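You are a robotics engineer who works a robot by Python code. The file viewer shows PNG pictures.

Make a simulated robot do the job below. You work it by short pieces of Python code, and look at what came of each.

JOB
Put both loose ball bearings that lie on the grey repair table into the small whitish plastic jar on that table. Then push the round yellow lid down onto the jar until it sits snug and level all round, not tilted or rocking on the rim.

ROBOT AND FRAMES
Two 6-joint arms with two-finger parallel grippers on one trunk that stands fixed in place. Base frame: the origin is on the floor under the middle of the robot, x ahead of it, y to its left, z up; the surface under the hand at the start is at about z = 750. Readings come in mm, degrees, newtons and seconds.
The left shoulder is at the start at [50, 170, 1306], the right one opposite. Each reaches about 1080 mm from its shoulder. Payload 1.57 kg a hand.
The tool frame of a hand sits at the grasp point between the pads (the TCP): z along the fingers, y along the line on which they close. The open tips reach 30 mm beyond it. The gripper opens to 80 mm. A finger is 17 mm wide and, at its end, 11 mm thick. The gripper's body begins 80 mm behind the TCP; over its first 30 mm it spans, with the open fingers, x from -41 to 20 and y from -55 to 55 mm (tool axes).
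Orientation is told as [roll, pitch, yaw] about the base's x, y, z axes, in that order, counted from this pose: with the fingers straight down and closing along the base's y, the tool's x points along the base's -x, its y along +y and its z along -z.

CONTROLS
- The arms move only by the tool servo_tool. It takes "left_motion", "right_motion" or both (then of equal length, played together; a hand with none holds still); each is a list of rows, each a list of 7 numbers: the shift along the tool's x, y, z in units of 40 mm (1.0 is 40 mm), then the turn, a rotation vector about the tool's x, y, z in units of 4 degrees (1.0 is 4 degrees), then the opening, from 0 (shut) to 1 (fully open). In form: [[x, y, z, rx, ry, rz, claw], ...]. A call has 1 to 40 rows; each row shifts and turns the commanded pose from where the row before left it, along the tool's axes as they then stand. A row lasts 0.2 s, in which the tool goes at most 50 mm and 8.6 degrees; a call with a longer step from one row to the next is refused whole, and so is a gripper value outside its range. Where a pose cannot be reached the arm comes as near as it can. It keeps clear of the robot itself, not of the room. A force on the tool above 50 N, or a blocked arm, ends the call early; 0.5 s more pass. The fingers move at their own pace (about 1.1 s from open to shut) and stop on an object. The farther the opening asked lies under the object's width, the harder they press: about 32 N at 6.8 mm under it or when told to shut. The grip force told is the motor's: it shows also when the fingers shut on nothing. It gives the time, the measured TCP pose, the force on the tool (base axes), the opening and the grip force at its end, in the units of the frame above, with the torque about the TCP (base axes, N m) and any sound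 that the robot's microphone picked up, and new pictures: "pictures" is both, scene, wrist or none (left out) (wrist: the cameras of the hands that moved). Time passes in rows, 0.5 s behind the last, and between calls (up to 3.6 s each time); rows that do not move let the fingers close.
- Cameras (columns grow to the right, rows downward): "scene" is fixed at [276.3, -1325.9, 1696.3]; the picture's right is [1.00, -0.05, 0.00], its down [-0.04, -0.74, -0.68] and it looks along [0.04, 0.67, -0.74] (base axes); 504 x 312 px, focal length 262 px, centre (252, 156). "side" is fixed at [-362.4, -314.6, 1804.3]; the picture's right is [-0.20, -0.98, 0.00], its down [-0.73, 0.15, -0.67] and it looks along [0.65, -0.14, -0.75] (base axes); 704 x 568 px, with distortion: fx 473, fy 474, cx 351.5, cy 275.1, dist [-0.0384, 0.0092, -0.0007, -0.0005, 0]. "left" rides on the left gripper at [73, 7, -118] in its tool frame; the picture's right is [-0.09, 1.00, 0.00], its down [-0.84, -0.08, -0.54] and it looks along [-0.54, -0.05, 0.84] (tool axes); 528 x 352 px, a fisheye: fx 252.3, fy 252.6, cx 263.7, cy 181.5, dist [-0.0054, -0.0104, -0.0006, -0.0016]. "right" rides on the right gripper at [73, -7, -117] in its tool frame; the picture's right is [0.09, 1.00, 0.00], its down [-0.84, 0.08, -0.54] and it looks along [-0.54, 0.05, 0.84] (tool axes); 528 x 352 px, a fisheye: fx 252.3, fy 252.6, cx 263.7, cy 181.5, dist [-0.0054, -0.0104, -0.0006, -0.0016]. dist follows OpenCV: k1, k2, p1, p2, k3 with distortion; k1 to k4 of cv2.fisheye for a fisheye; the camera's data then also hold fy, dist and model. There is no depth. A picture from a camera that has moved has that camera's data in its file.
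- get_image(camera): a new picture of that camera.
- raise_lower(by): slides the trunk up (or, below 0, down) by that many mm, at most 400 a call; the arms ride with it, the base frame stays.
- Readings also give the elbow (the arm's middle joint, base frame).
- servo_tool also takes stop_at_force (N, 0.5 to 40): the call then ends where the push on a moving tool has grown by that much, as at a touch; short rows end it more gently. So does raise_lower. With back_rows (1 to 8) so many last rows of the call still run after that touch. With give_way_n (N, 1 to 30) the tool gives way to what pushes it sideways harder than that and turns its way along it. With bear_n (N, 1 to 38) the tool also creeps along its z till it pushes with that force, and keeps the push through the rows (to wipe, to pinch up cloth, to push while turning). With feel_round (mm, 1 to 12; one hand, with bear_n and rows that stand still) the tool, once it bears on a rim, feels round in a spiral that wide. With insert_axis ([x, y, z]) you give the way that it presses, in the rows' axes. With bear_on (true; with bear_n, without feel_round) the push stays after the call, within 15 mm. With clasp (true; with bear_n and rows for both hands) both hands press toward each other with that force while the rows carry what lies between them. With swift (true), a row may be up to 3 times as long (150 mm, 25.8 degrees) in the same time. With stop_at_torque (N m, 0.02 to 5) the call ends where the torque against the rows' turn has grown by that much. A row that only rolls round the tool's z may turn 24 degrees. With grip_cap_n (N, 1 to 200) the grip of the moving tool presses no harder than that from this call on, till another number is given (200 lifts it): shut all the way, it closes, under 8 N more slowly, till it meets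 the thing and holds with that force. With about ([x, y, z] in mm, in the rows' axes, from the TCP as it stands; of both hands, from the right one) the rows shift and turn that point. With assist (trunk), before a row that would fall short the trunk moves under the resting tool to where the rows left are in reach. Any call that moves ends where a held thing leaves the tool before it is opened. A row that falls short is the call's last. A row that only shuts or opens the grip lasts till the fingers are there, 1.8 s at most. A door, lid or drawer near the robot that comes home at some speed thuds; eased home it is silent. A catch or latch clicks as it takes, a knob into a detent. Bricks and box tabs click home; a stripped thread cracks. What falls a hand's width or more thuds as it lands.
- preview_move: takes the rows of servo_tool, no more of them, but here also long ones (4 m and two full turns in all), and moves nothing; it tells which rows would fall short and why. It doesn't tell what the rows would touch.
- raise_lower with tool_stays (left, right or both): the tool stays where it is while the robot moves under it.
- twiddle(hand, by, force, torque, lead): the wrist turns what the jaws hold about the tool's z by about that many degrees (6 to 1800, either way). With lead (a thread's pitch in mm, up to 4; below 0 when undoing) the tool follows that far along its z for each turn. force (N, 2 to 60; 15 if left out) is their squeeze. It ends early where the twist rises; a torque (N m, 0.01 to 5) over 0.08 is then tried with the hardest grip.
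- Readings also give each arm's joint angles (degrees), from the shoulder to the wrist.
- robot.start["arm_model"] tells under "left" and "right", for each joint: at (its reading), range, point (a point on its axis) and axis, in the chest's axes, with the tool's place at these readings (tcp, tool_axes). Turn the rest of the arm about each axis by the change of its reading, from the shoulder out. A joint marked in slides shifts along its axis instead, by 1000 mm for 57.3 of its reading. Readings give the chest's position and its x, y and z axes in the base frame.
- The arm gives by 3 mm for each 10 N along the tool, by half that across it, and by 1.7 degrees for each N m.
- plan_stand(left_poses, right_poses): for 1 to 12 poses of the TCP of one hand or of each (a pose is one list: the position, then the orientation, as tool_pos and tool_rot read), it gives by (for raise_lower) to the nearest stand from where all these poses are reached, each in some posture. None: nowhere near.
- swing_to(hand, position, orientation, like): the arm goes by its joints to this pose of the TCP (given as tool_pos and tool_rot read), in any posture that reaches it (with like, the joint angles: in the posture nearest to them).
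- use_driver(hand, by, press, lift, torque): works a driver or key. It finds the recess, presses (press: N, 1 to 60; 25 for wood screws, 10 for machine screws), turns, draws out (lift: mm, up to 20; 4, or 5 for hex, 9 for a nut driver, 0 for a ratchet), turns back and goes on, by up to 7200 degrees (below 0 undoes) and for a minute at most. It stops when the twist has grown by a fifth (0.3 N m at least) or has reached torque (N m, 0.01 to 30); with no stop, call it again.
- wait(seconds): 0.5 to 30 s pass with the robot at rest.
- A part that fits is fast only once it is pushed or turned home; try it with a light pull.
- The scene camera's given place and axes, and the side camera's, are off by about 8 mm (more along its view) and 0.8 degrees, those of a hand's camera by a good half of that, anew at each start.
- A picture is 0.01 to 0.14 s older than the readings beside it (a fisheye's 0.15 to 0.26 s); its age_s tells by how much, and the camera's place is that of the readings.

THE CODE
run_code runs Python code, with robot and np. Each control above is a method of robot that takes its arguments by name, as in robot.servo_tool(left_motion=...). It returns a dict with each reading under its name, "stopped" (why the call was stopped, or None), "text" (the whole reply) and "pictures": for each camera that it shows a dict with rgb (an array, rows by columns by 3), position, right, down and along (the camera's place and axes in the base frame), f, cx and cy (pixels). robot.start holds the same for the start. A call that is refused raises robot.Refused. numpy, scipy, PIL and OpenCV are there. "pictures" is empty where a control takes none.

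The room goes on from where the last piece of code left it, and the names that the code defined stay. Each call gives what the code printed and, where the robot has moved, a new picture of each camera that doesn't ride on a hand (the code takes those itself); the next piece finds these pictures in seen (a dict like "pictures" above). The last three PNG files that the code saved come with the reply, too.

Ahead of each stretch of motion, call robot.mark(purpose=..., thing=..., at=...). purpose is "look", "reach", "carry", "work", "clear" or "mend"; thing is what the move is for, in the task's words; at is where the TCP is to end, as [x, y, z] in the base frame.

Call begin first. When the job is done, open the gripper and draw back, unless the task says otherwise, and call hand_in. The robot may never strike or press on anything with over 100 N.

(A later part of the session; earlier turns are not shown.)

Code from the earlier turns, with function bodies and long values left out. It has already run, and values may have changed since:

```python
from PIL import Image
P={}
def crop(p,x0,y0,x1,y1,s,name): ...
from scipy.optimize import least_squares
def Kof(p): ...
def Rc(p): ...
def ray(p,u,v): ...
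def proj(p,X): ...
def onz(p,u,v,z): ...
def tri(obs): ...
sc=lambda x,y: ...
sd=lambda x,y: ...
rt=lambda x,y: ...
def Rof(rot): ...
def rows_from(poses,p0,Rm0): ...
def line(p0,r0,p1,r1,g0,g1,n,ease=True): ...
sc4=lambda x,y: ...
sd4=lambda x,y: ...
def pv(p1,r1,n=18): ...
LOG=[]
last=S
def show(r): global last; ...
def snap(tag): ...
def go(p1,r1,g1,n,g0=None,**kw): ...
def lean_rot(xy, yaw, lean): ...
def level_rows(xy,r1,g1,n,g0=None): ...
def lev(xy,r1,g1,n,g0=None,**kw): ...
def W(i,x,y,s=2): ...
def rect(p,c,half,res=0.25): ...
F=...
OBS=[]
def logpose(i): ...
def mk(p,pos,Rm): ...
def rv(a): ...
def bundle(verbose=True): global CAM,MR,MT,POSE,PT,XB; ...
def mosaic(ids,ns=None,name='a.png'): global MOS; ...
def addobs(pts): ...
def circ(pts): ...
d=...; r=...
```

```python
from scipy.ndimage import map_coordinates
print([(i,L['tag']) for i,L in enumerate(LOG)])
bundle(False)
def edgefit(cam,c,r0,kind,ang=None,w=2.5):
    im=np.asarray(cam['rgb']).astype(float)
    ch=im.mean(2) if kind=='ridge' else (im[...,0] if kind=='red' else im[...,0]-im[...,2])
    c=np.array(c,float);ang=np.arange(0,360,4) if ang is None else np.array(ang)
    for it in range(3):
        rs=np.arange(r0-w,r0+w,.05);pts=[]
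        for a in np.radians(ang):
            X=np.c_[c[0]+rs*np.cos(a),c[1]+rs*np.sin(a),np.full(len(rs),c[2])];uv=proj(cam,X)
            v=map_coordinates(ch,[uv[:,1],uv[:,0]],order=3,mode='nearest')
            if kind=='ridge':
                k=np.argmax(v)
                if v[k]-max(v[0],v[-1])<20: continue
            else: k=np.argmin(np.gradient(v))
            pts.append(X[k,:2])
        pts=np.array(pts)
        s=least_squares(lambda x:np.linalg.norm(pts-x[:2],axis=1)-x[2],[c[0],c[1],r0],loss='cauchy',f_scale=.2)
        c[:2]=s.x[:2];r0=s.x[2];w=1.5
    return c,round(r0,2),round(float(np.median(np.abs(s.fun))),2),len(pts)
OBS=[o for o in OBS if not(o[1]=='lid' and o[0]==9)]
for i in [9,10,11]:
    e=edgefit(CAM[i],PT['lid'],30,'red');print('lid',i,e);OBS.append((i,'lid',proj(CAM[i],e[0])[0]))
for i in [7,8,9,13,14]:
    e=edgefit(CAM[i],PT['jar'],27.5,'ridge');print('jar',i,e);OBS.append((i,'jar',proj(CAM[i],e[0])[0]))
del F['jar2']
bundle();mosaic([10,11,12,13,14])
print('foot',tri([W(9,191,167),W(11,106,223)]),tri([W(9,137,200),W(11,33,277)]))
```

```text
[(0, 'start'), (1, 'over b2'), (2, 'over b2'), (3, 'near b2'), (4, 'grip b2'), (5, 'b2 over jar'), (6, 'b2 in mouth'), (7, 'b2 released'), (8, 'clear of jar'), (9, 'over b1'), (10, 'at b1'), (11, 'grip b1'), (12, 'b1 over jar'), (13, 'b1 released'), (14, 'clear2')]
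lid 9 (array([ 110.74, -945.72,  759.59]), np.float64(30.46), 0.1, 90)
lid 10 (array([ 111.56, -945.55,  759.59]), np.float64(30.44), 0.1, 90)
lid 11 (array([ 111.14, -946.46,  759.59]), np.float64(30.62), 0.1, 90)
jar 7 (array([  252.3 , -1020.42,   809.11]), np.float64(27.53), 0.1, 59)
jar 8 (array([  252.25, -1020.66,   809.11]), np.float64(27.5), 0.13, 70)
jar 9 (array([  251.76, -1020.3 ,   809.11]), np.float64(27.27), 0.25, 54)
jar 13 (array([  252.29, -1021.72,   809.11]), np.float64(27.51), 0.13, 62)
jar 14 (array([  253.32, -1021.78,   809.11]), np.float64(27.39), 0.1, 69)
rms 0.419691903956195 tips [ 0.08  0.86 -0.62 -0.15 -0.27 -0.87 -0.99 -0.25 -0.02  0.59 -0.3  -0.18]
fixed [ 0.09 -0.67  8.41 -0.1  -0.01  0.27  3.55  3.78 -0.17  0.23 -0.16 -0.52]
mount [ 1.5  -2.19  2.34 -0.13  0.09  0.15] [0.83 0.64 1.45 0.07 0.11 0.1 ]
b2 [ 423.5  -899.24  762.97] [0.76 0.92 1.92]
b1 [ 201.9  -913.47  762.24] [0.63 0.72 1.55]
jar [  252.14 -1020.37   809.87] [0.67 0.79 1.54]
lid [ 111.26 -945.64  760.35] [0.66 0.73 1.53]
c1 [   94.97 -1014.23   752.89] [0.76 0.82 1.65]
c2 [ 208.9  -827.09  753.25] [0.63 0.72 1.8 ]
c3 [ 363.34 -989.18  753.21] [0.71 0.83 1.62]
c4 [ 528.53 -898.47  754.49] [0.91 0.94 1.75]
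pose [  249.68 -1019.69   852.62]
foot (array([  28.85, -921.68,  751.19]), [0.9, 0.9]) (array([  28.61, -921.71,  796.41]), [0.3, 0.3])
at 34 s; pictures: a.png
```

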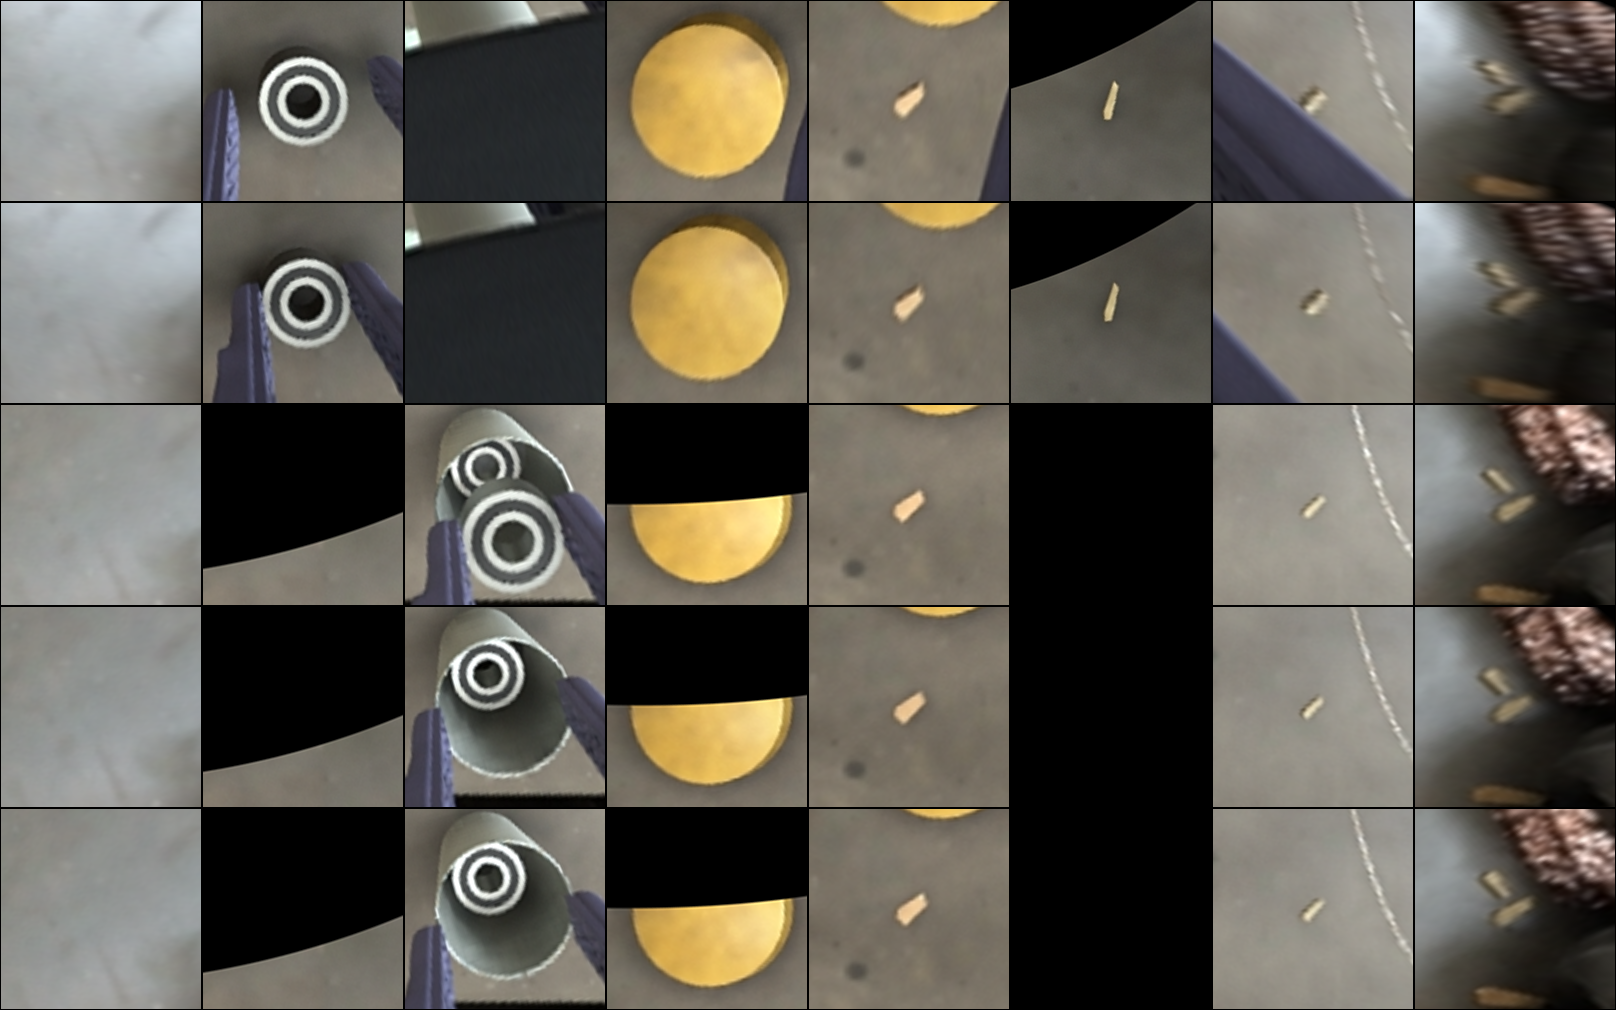

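```python
addobs([(303,101),(909,100),(1111,101),(1313,100),(909,303),(1112,303),(1314,302),(909,506),(1313,506),(1514,508),(910,708),(1312,707),(1513,709),(912,909),(1312,910),(1513,911)])
robot.mark(purpose='reach',thing='yellow lid',at=[111,-944,783])
r=lev([111.2,-943.9],lean_rot(None,-77,4),0.95,8,g0=0.55)
d=snap('over lid');crop(d['right'],0,0,528,352,2,'c.png')
bundle(False);i=len(LOG)-1
e=edgefit(CAM[i],PT['lid'],30.4,'red');print('lid',i,e,'rel. to TCP',e[0]-POSE[i][0]);OBS.append((i,'lid',proj(CAM[i],e[0])[0]))
mosaic([i]);crop(d['scene'],100,130,280,300,6,'b.png')
```

```text
{'stopped': None, 'time_s': 36.2, 'right_tool_pos': [108.9, -944.5, 852.5], 'right_tool_rot': [-0.5, -4.1, -76.9], 'right_wrist_force': [0.0, 0.3, -0.1], 'right_moment': [-0.01, -0.04, 0.02], 'right_width': 74.4, 'right_finger_force': 0.1, 'right_joint angles': [85.8, 0.0, 10.3, 10.3, 0.3, -85.9, -8.9], 'chest position': [-0.7, -0.8, 1073.3]}
["right joints allow a turn about the tool's z of: [180.0, -160.0]"]
lid 15 (array([ 106.64, -944.11,  760.31]), np.float64(30.38), 0.14, 90) rel. to TCP [ -1.96   0.57 -92.08]
at 36 s; pictures: scene, side, c.png, a.png, b.png
```

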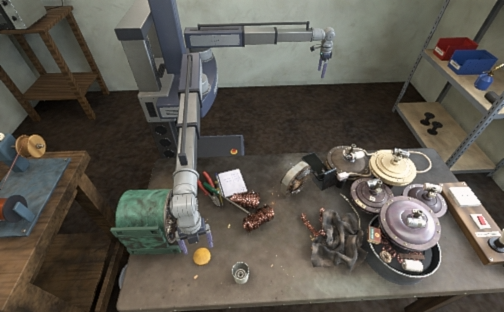

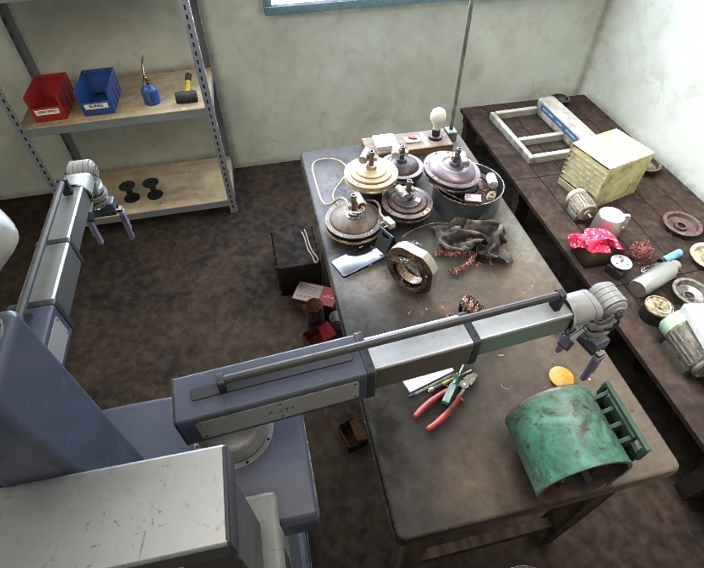

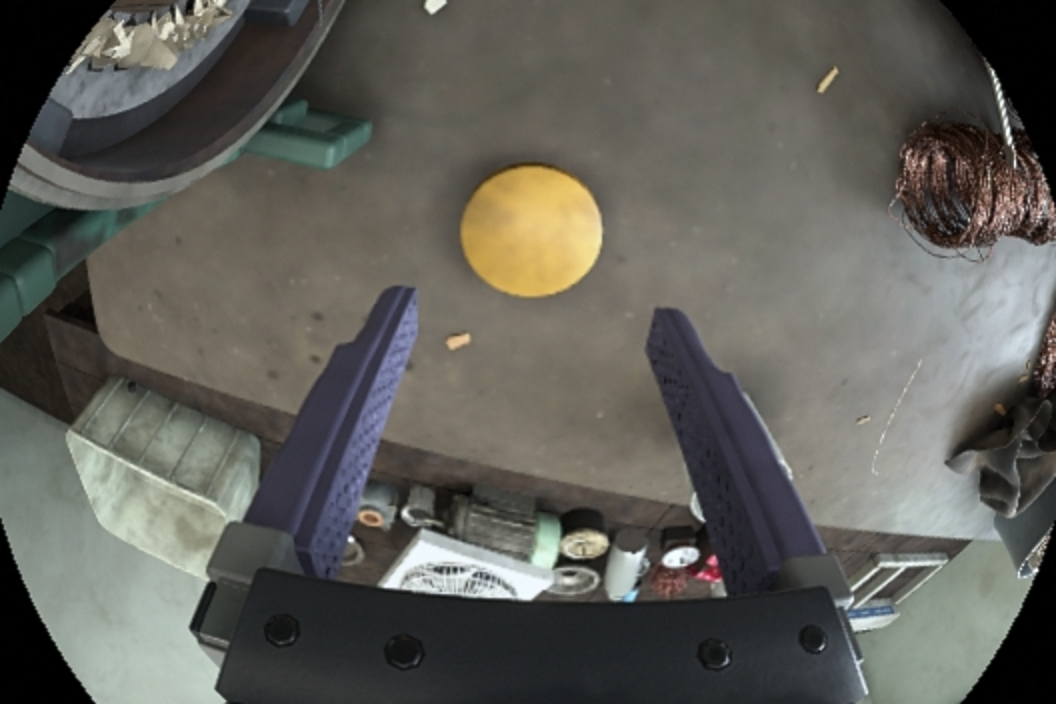

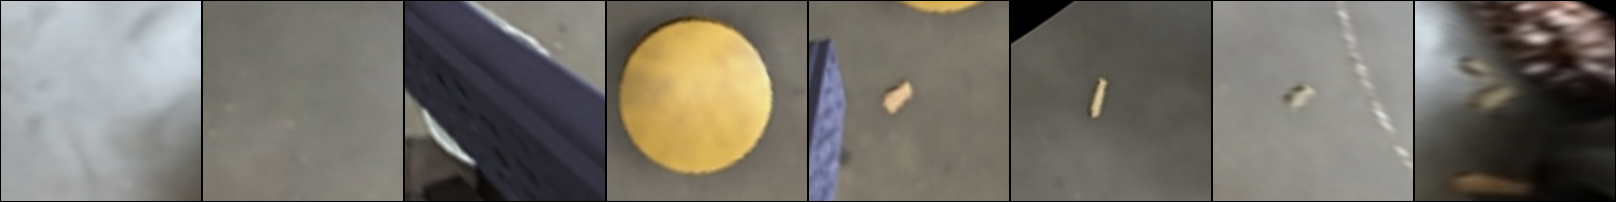

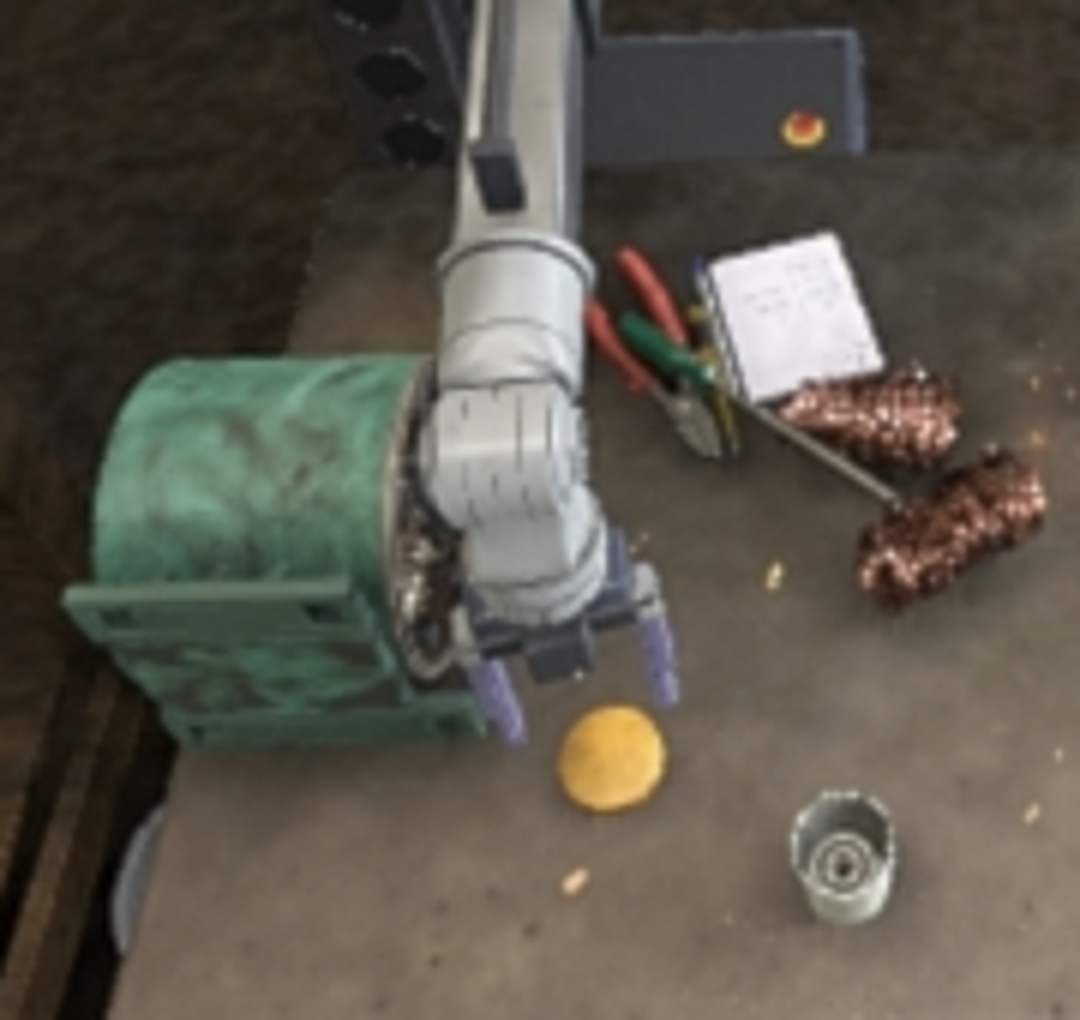

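```python
OBS.pop()
def snap2(tag,n=3):
    r=robot.wait(seconds=0.5);show(r)
    d=snap(tag)
    ims=[np.asarray(robot.get_image(camera='right')['pictures']['right']['rgb']).astype(float) for _ in range(n)]
    d['right']=dict(d['right']);d['right']['rgb']=np.mean(ims,0)
    return d
rr=robot.get_image(camera='right');print(rr['text'],rr['pictures']['right']['position'],LOG[-1]['right']['position'])
d=snap('over lid 2')
bundle(False);i=len(LOG)-1
e=edgefit(CAM[i],[109,-945,PT['lid'][2]],30.4,'red',w=4);print('lid',i,e,'rel. to TCP',e[0]-POSE[i][0])
mosaic([i])
```

```text
taken [  83.7 -867.   964.3] [  83.7 -867.   964.3]
lid 16 (array([ 106.63, -944.11,  760.31]), np.float64(30.37), 0.1, 90) rel. to TCP [ -1.97   0.57 -92.08]
at 36 s; pictures: a.png
```

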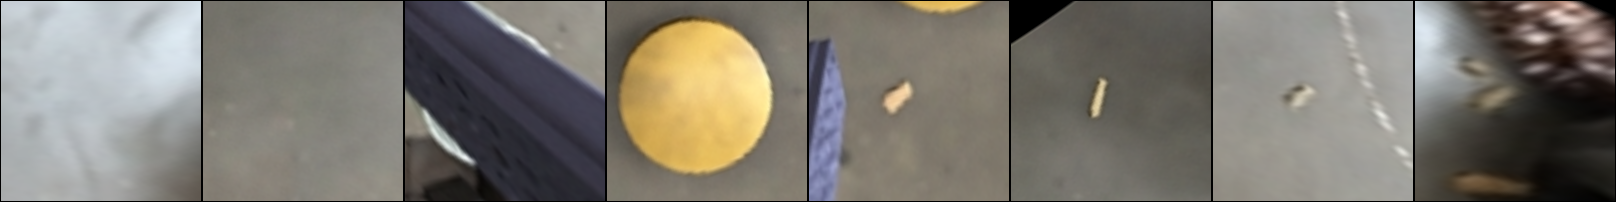

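```python
LOG.pop()
r=robot.raise_lower(by=-70,stop_at_force=4);show(r)
d=snap('at lid');crop(d['right'],180,85,360,225,6,'c.png')
bundle(False);i=len(LOG)-1
e=edgefit(CAM[i],PT['lid'],30.4,'red',w=4);print('lid',i,e,'in tool',POSE[i][1].T@(e[0]-POSE[i][0]))
mosaic([i]);crop(d['side'],525,325,605,405,10,'b.png')
```

```text
{'stopped': None, 'time_s': 41.0, 'right_tool_pos': [109.3, -943.7, 783.6], 'right_tool_rot': [-0.5, -4.0, -76.9], 'right_wrist_force': [0.2, 0.3, -0.9], 'right_moment': [0.03, 0.0, -0.01], 'right_width': 74.4, 'right_finger_force': 0.0, 'right_joint angles': [85.7, 0.0, 10.3, 10.3, 0.3, -85.9, -8.8], 'chest position': [0.2, -1.2, 1004.0]}
lid 16 (array([ 111.65, -945.95,  760.31]), np.float64(30.71), 0.7, 90) in tool [-1.54  1.76 23.22]
at 41 s; pictures: scene, side, c.png, a.png, b.png
```

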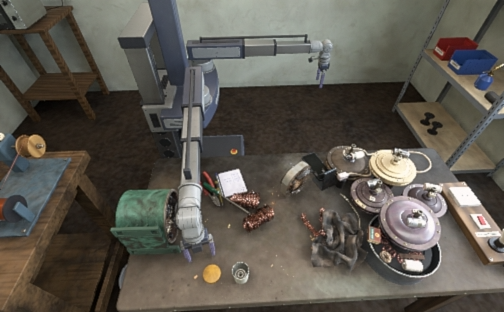

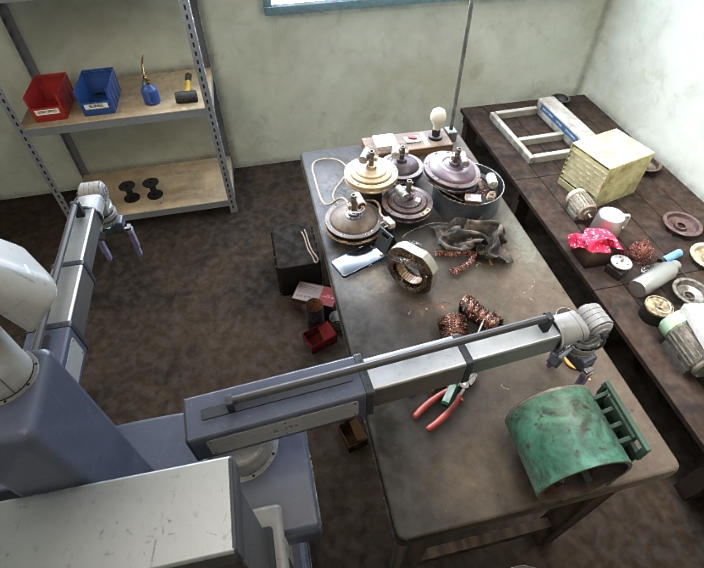

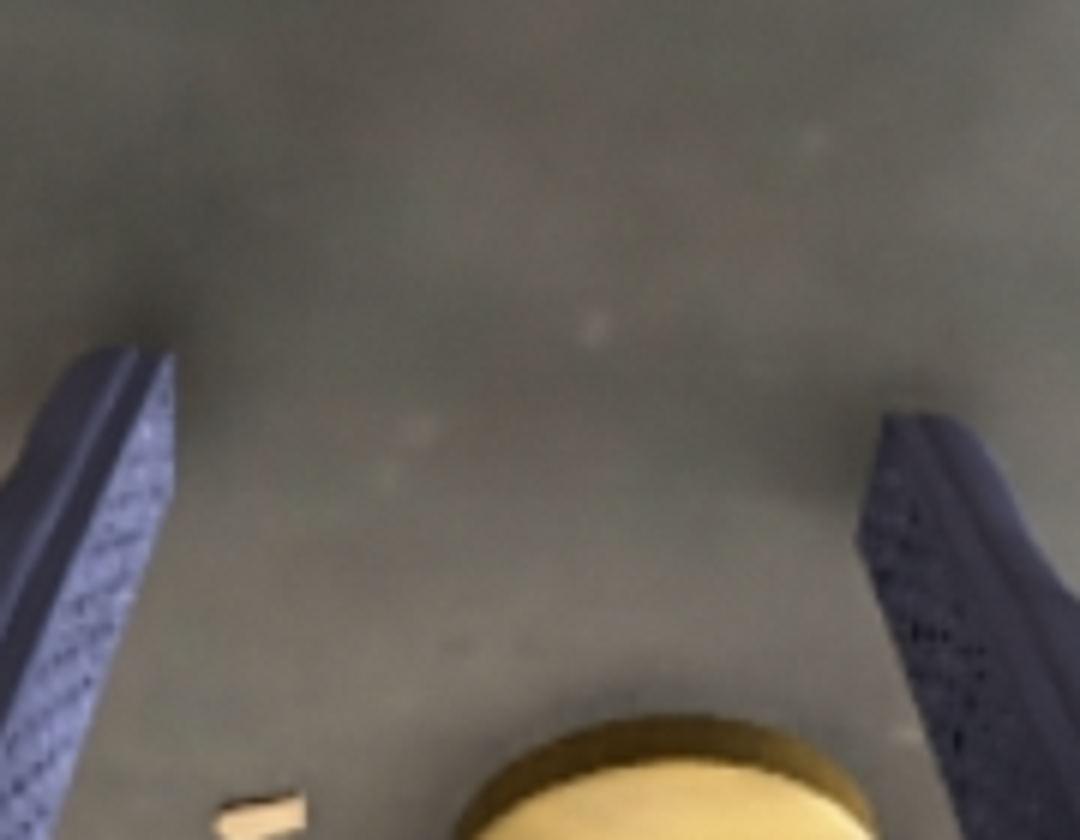

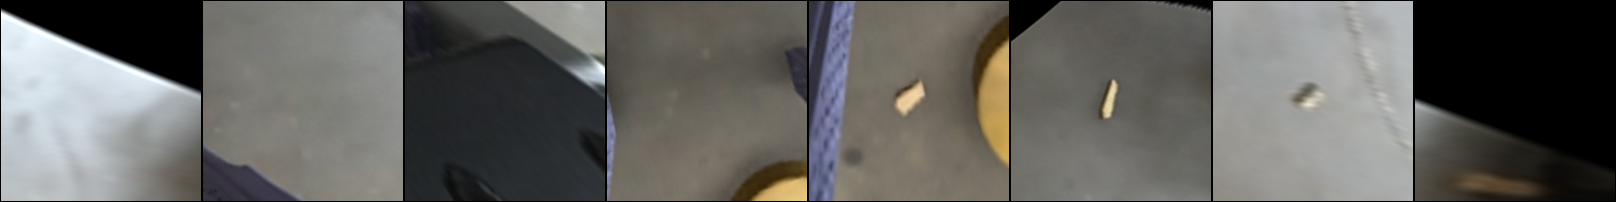

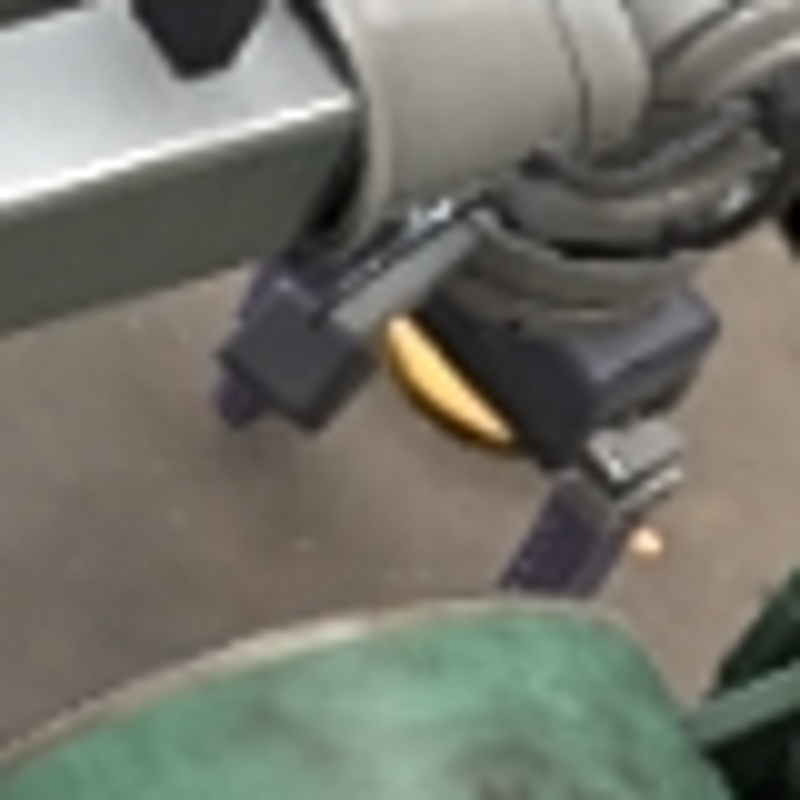

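```python
print(last['text'])
d=snap2('lid moved');bundle(False);i=len(LOG)-1
g=onz(CAM['scene'],211.5,273,760.3);print(g)
e=edgefit(CAM[i],g,30.4,'red',w=4);print('lid',i,e)
F['lid2']=list(e[0]);bundle(False)
mosaic([i]);crop(d['right'],0,0,528,352,2,'c.png')
a=np.asarray(P['scene']['rgb']).astype(np.uint8)[140:312,90:400];b=np.asarray(d['scene']['rgb']).astype(np.uint8)[140:312,90:400]
Image.fromarray(np.vstack([a,b])).resize((310*4,344*4),Image.BICUBIC).save('b.png')
```

```text
time_s: 41.0
left_tool_pos: [791.6, 169.1, 784.8]
left_tool_rot: [0.1, 0.0, 0.1]
left_wrist_force: [-0.8, -0.8, 0.0]
left_moment: [0.02, -0.03, 0.03]
left_width: 80.3
left_finger_force: 0.1
left_joint angles: [0.0, 0.0, 9.3, 10.3, 0.0, -90.0, 0.0]
left_elbow: [693.7, 168.0, 1001.0]
right_tool_pos: [109.3, -943.7, 783.6]
right_tool_rot: [-0.5, -4.0, -76.9]
right_wrist_force: [0.2, 0.3, -0.9]
right_moment: [0.03, 0.0, -0.01]
right_width: 74.4
right_finger_force: 0.0
right_joint angles: [85.7, 0.0, 10.3, 10.3, 0.3, -85.9, -8.8]
right_elbow: [98.3, -825.2, 1002.9]
trunk travel left (down, up): [-509.0, 461.0]
chest position: [0.2, -1.2, 1004.0]
chest axes: [[1.0, 0.0, -0.0001], [0.0, 1.0, 0.0011], [0.0001, -0.0011, 1.0]]
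{'stopped': None, 'time_s': 41.5, 'right_tool_pos': [109.3, -943.6, 783.8], 'right_tool_rot': [-0.5, -4.0, -76.9], 'right_wrist_force': [0.0, 0.5, -0.2], 'right_moment': [-0.03, -0.01, 0.0], 'right_width': 74.4, 'right_finger_force': 0.1, 'right_joint angles': [85.7, 0.0, 10.3, 10.3, 0.3, -85.9, -8.8], 'chest position': [0.2, -1.2, 1004.1]}
[  151.73 -1008.44   760.3 ]
lid 17 (array([  151.23, -1008.41,   760.3 ]), np.float64(30.68), 0.14, 90)
at 42 s; pictures: scene, side, a.png, c.png, b.png
```

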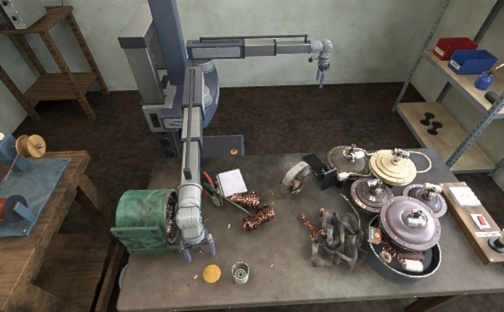

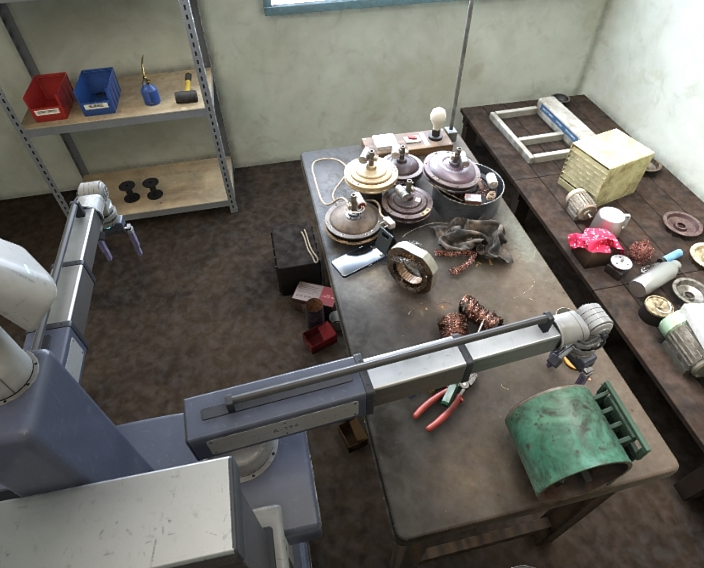

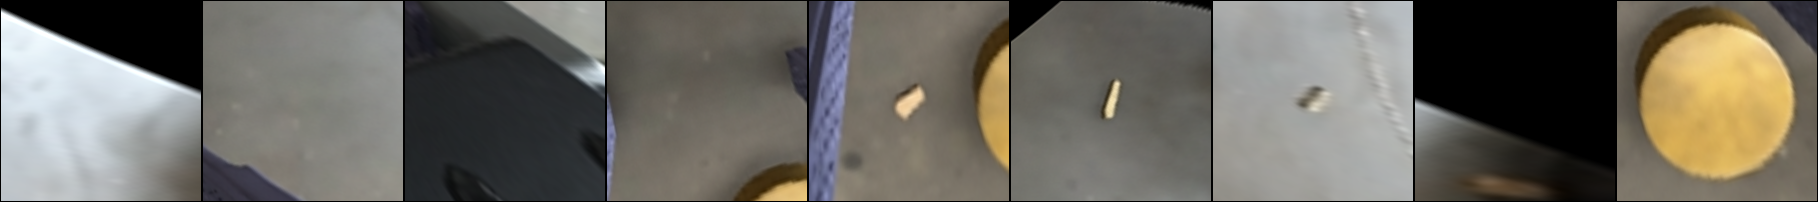

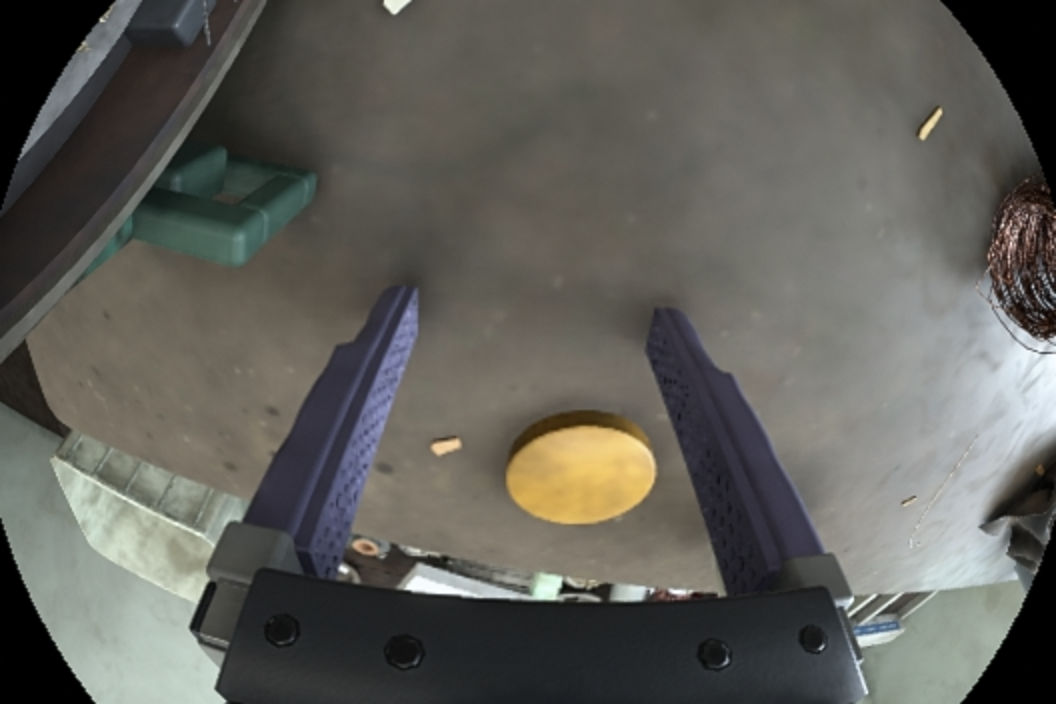

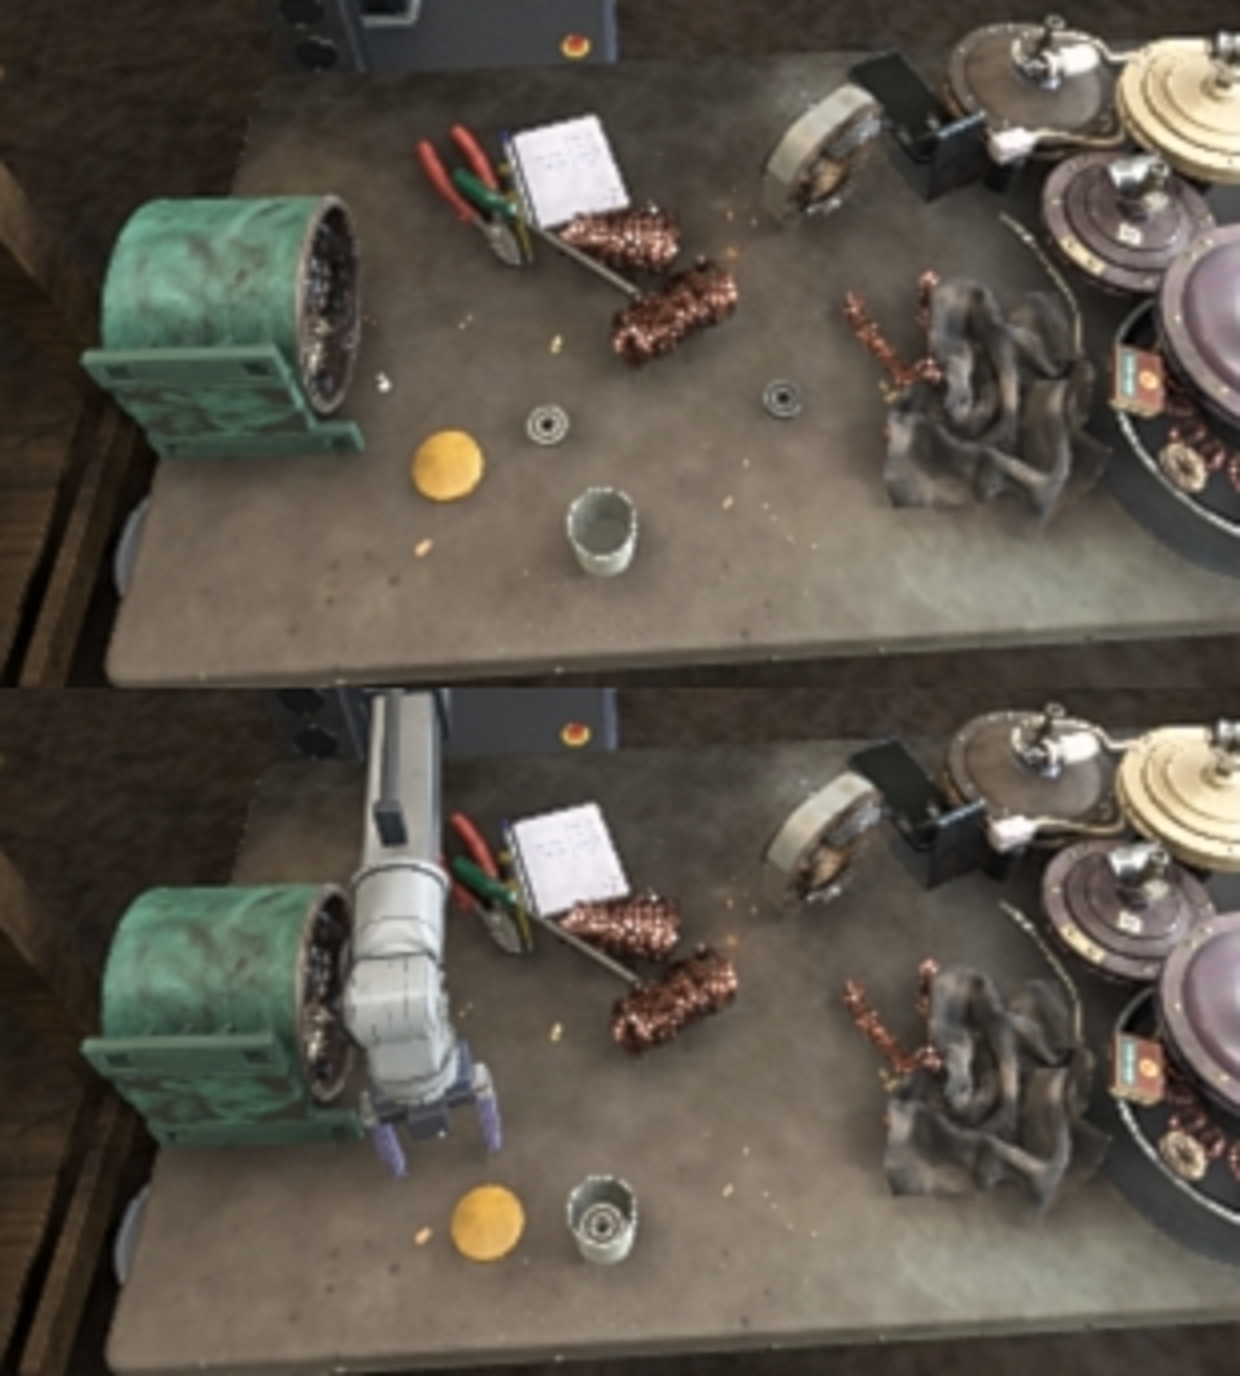

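```python
addobs([(910,102),(1112,99),(1314,98)]);OBS.append((17,'lid2',proj(CAM[17],e[0])[0]))
p0=np.array([109.4,-943.7,783.7]);r0=last['right_tool_rot'];r1=[-0.1,-4.0,-76.9]
out=np.array([np.cos(np.radians(-76.9)),np.sin(np.radians(-76.9)),0]);lat=np.array([-out[1],out[0],0])
p1=np.array([150.9,-1008.3,783.7])-1.8*out
D=p1-p0;c=p0+lat*(D@lat)+out*8;print(D@out,D@lat)
ps=[]
for (q,Rq,g),t in zip(line(p0,r0,p1,r1,.93,.93,8,ease=False),np.arange(1,9)/8):
    ps.append(((1-t)**2*p0+2*t*(1-t)*c+t*t*p1,Rq,0.95))
rows=rows_from(ps,p0,Rof(r0));t=robot.preview_move(right_motion=rows)['text'];print(t)
if 'every row' in t:
    robot.mark(purpose='mend',thing='yellow lid',at=[float(x) for x in p1])
    r=robot.servo_tool(right_motion=rows,stop_at_force=5);show(r)
    d=snap2('at lid2');crop(d['right'],180,85,360,225,6,'c.png')
    bundle(False);i=len(LOG)-1
    e=edgefit(CAM[i],F['lid2'],30.4,'red',w=4);print('lid',i,e,'in tool',POSE[i][1].T@(e[0]-POSE[i][0]))
    mosaic([i])
```

```text
70.5248767448561 25.77832818165986
every row is in reach
{'stopped': None, 'time_s': 45.1, 'right_tool_pos': [149.2, -1006.5, 782.2], 'right_tool_rot': [0.1, -4.0, -76.9], 'right_wrist_force': [-0.6, -0.1, -0.3], 'right_moment': [-0.01, 0.01, 0.01], 'right_width': 74.4, 'right_finger_force': 0.0, 'right_joint angles': [83.4, 0.0, 12.2, 12.2, 0.6, -85.9, -6.5], 'chest position': [0.3, -1.3, 1004.1]}
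["right joints allow a turn about the tool's z of: [170.0, -160.0]"]
{'stopped': None, 'time_s': 45.7, 'right_tool_pos': [148.9, -1006.5, 782.2], 'right_tool_rot': [0.1, -4.1, -76.9], 'right_wrist_force': [-0.4, 0.6, -0.1], 'right_moment': [0.03, 0.01, 0.01], 'right_width': 74.4, 'right_finger_force': 0.0, 'right_joint angles': [83.4, 0.0, 12.2, 12.2, 0.6, -85.9, -6.5], 'chest position': [0.2, -1.3, 1004.1]}
lid 18 (array([  150.7 , -1008.11,   760.3 ]), np.float64(30.48), 0.1, 90) in tool [ 0.75  0.97 22.69]
at 46 s; pictures: scene, side, c.png, a.png
```

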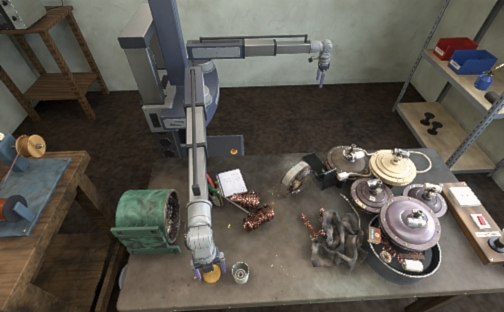

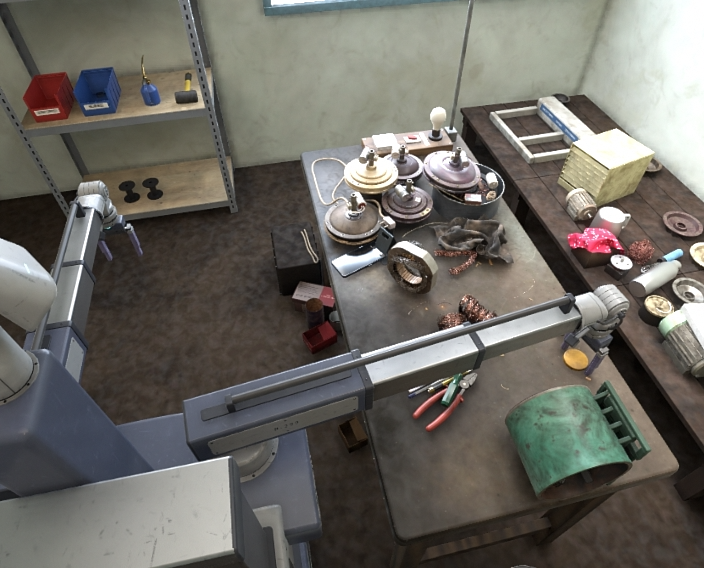

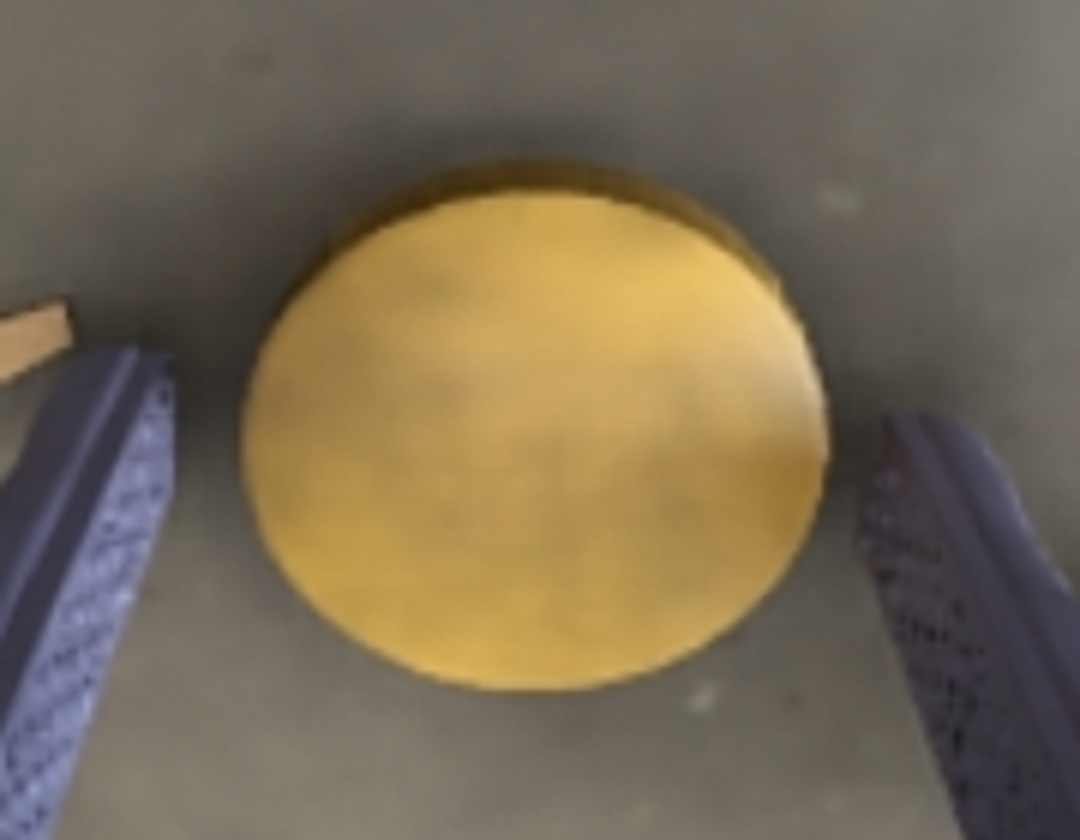

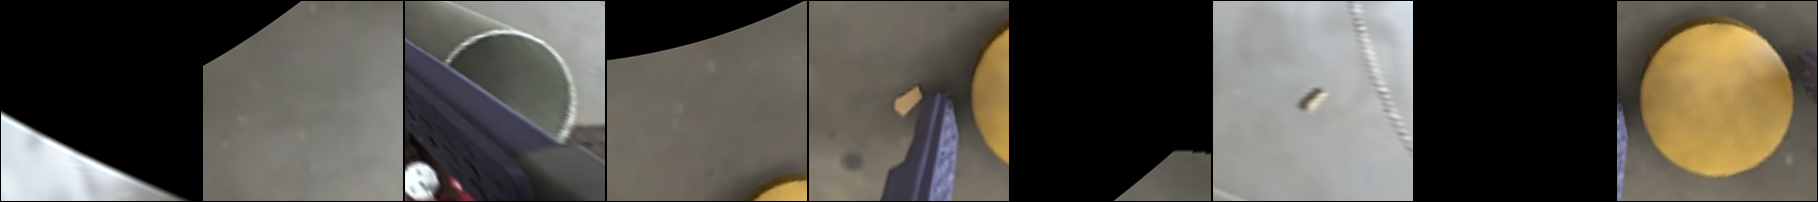

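```python
addobs([(908,100),(1314,100)]);OBS.append((18,'lid2',proj(CAM[18],e[0])[0]))
robot.mark(purpose='reach',thing='yellow lid',at=[149,-1006.5,783])
r=robot.servo_tool(right_motion=[[0,0,0,0,0,0,0.62]]);show(r)
d=snap('grip lid');crop(d['right'],180,85,360,225,6,'c.png')
bundle();i=len(LOG)-1
e=edgefit(CAM[i],PT['lid2'],30.4,'red',w=3);print('lid',i,e,'in tool',POSE[i][1].T@(e[0]-POSE[i][0]))
```

```text
{'stopped': None, 'time_s': 46.4, 'right_tool_pos': [149.0, -1006.4, 782.2], 'right_tool_rot': [0.1, -4.0, -76.9], 'right_wrist_force': [0.5, -0.7, -0.3], 'right_moment': [0.0, 0.01, 0.01], 'right_width': 62.0, 'right_finger_force': 32.1, 'right_joint angles': [83.4, 0.0, 12.2, 12.2, 0.6, -86.0, -6.5], 'chest position': [0.2, -1.3, 1004.1]}
["right joints allow a turn about the tool's z of: [170.0, -160.0]"]
rms 0.42096050323115536 tips [ 0.02  0.8  -0.68 -0.2  -0.27 -0.95 -1.   -0.34  0.08  0.48 -0.11 -0.29]
fixed [ 0.03 -0.71  8.36 -0.11  0.    0.24  4.    2.97 -0.09  0.26 -0.14 -0.52]
mount [ 1.12 -2.27  2.45 -0.13  0.15  0.17] [0.77 0.61 1.43 0.07 0.1  0.08]
b2 [ 423.45 -899.5   762.69] [0.74 0.89 1.88]
b1 [ 201.88 -913.68  762.14] [0.6 0.7 1.5]
jar [  252.07 -1020.58   809.6 ] [0.65 0.76 1.5 ]
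lid [ 111.24 -945.77  760.31] [0.63 0.7  1.49]
c1 [   94.91 -1014.38   752.69] [0.64 0.74 1.49]
c2 [ 208.94 -827.36  753.22] [0.61 0.68 1.59]
c3 [ 363.3  -989.31  752.85] [0.68 0.79 1.56]
c4 [ 528.62 -898.84  754.05] [0.86 0.88 1.69]
lid2 [  150.82 -1008.5    760.26] [0.76 1.15 1.89]
pose [  149.6  -1007.43   782.99]
lid 19 (array([  150.04, -1008.47,   760.26]), np.float64(30.52), 0.1, 90) in tool [ 0.47  0.13 22.75]
at 46 s; pictures: scene, side, c.png
```

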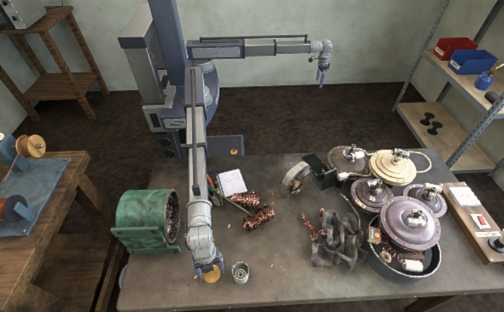

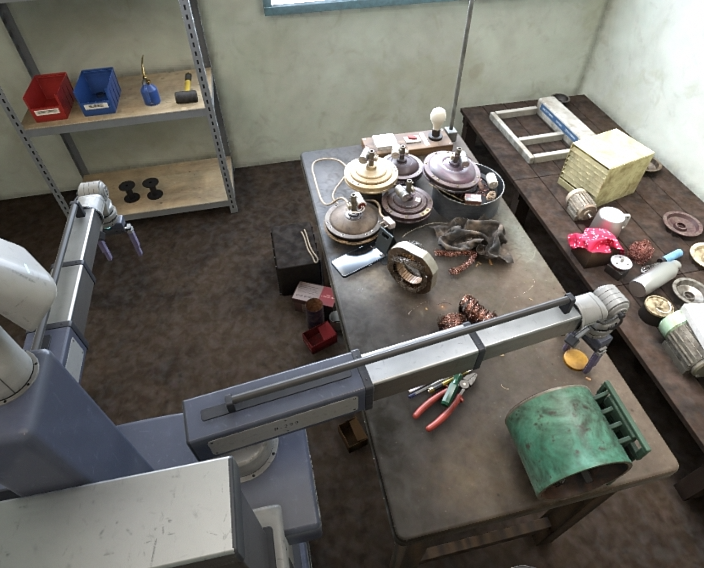

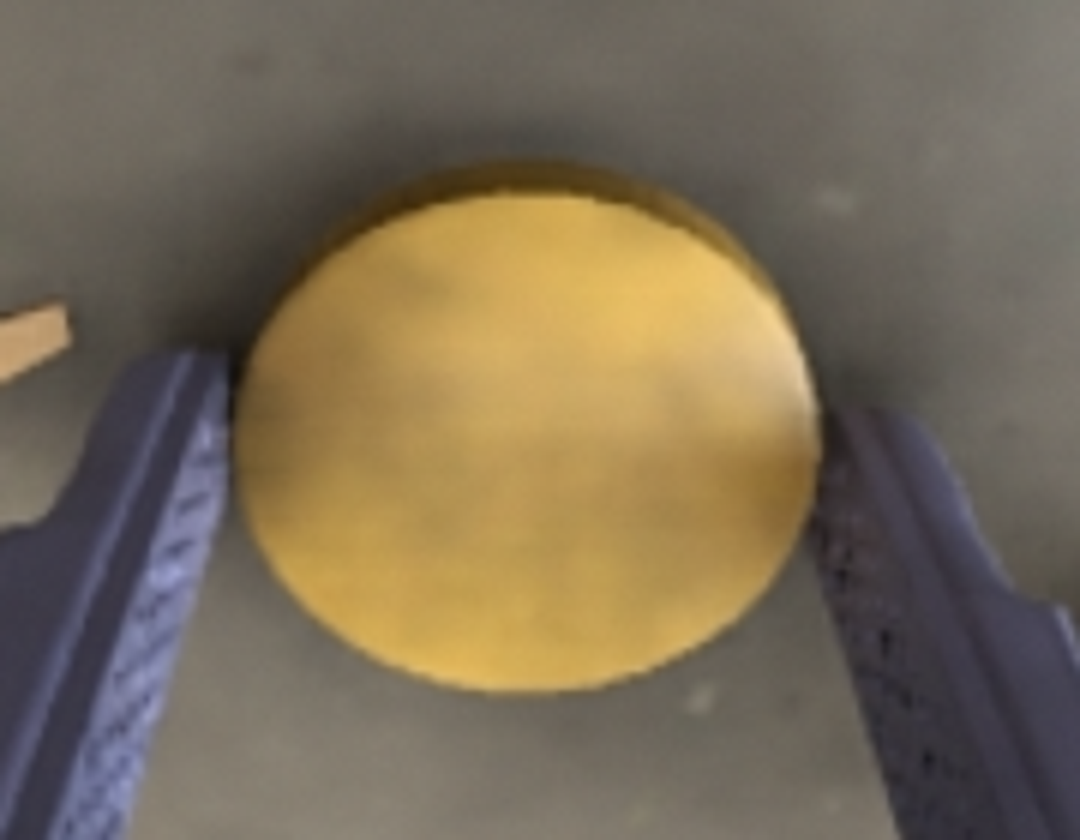

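```python
robot.mark(purpose='carry',thing='yellow lid',at=[251.5,-1019,842])
r=robot.raise_lower(by=69);show(r)
d=snap('lid lifted');crop(d['right'],180,85,360,225,6,'b.png')
bundle(False);i=len(LOG)-1
LT=np.array([0.47,0.13,22.75])
e=edgefit(CAM[i],POSE[i][0]+POSE[i][1]@LT,30.4,'red',w=3);lt=POSE[i][1].T@(e[0]-POSE[i][0]);print('lid',e,lt)
if np.linalg.norm(lt-LT)<2 and e[2]<.3 and last['right_width']>57:
    p=np.array(last['right_tool_pos'])
    r=lev([p[0]+102.3,p[1]-12.2],last['right_tool_rot'],0.62,8)
    d=snap2('lid over jar');crop(d['right'],180,75,360,215,6,'c.png')
    bundle(False);i=len(LOG)-1;mosaic([i])
```

```text
{'stopped': None, 'time_s': 47.8, 'right_tool_pos': [149.1, -1008.5, 851.5], 'right_tool_rot': [0.1, -4.0, -76.9], 'right_wrist_force': [-0.5, -0.3, -0.2], 'right_moment': [0.0, 0.0, -0.02], 'right_width': 62.0, 'right_finger_force': 31.7, 'right_joint angles': [83.4, 0.0, 12.2, 12.2, 0.6, -86.0, -6.5], 'chest position': [0.9, -0.8, 1073.2]}
lid (array([  149.67, -1009.47,   828.75]), np.float64(30.45), 0.17, 90) [ 0.37  0.29 22.76]
{'stopped': None, 'time_s': 49.8, 'right_tool_pos': [251.9, -1020.9, 852.2], 'right_tool_rot': [0.1, -4.0, -76.9], 'right_wrist_force': [0.1, -0.7, -0.6], 'right_moment': [-0.02, 0.04, -0.01], 'right_width': 62.0, 'right_finger_force': 31.8, 'right_joint angles': [76.7, 0.0, 13.1, 13.1, 0.1, -85.9, 0.2], 'chest position': [1.0, -0.8, 1073.2]}
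["right joints allow a turn about the tool's z of: [170.0, -170.0]"]
{'stopped': None, 'time_s': 50.3, 'right_tool_pos': [252.1, -1020.8, 852.2], 'right_tool_rot': [0.1, -4.0, -76.9], 'right_wrist_force': [0.4, -0.2, 0.5], 'right_moment': [-0.02, -0.01, -0.01], 'right_width': 62.0, 'right_finger_force': 32.3, 'right_joint angles': [76.7, 0.0, 13.1, 13.1, 0.1, -85.9, 0.2], 'chest position': [1.0, -0.8, 1073.2]}
at 50 s; pictures: scene, side, b.png, c.png, a.png
```

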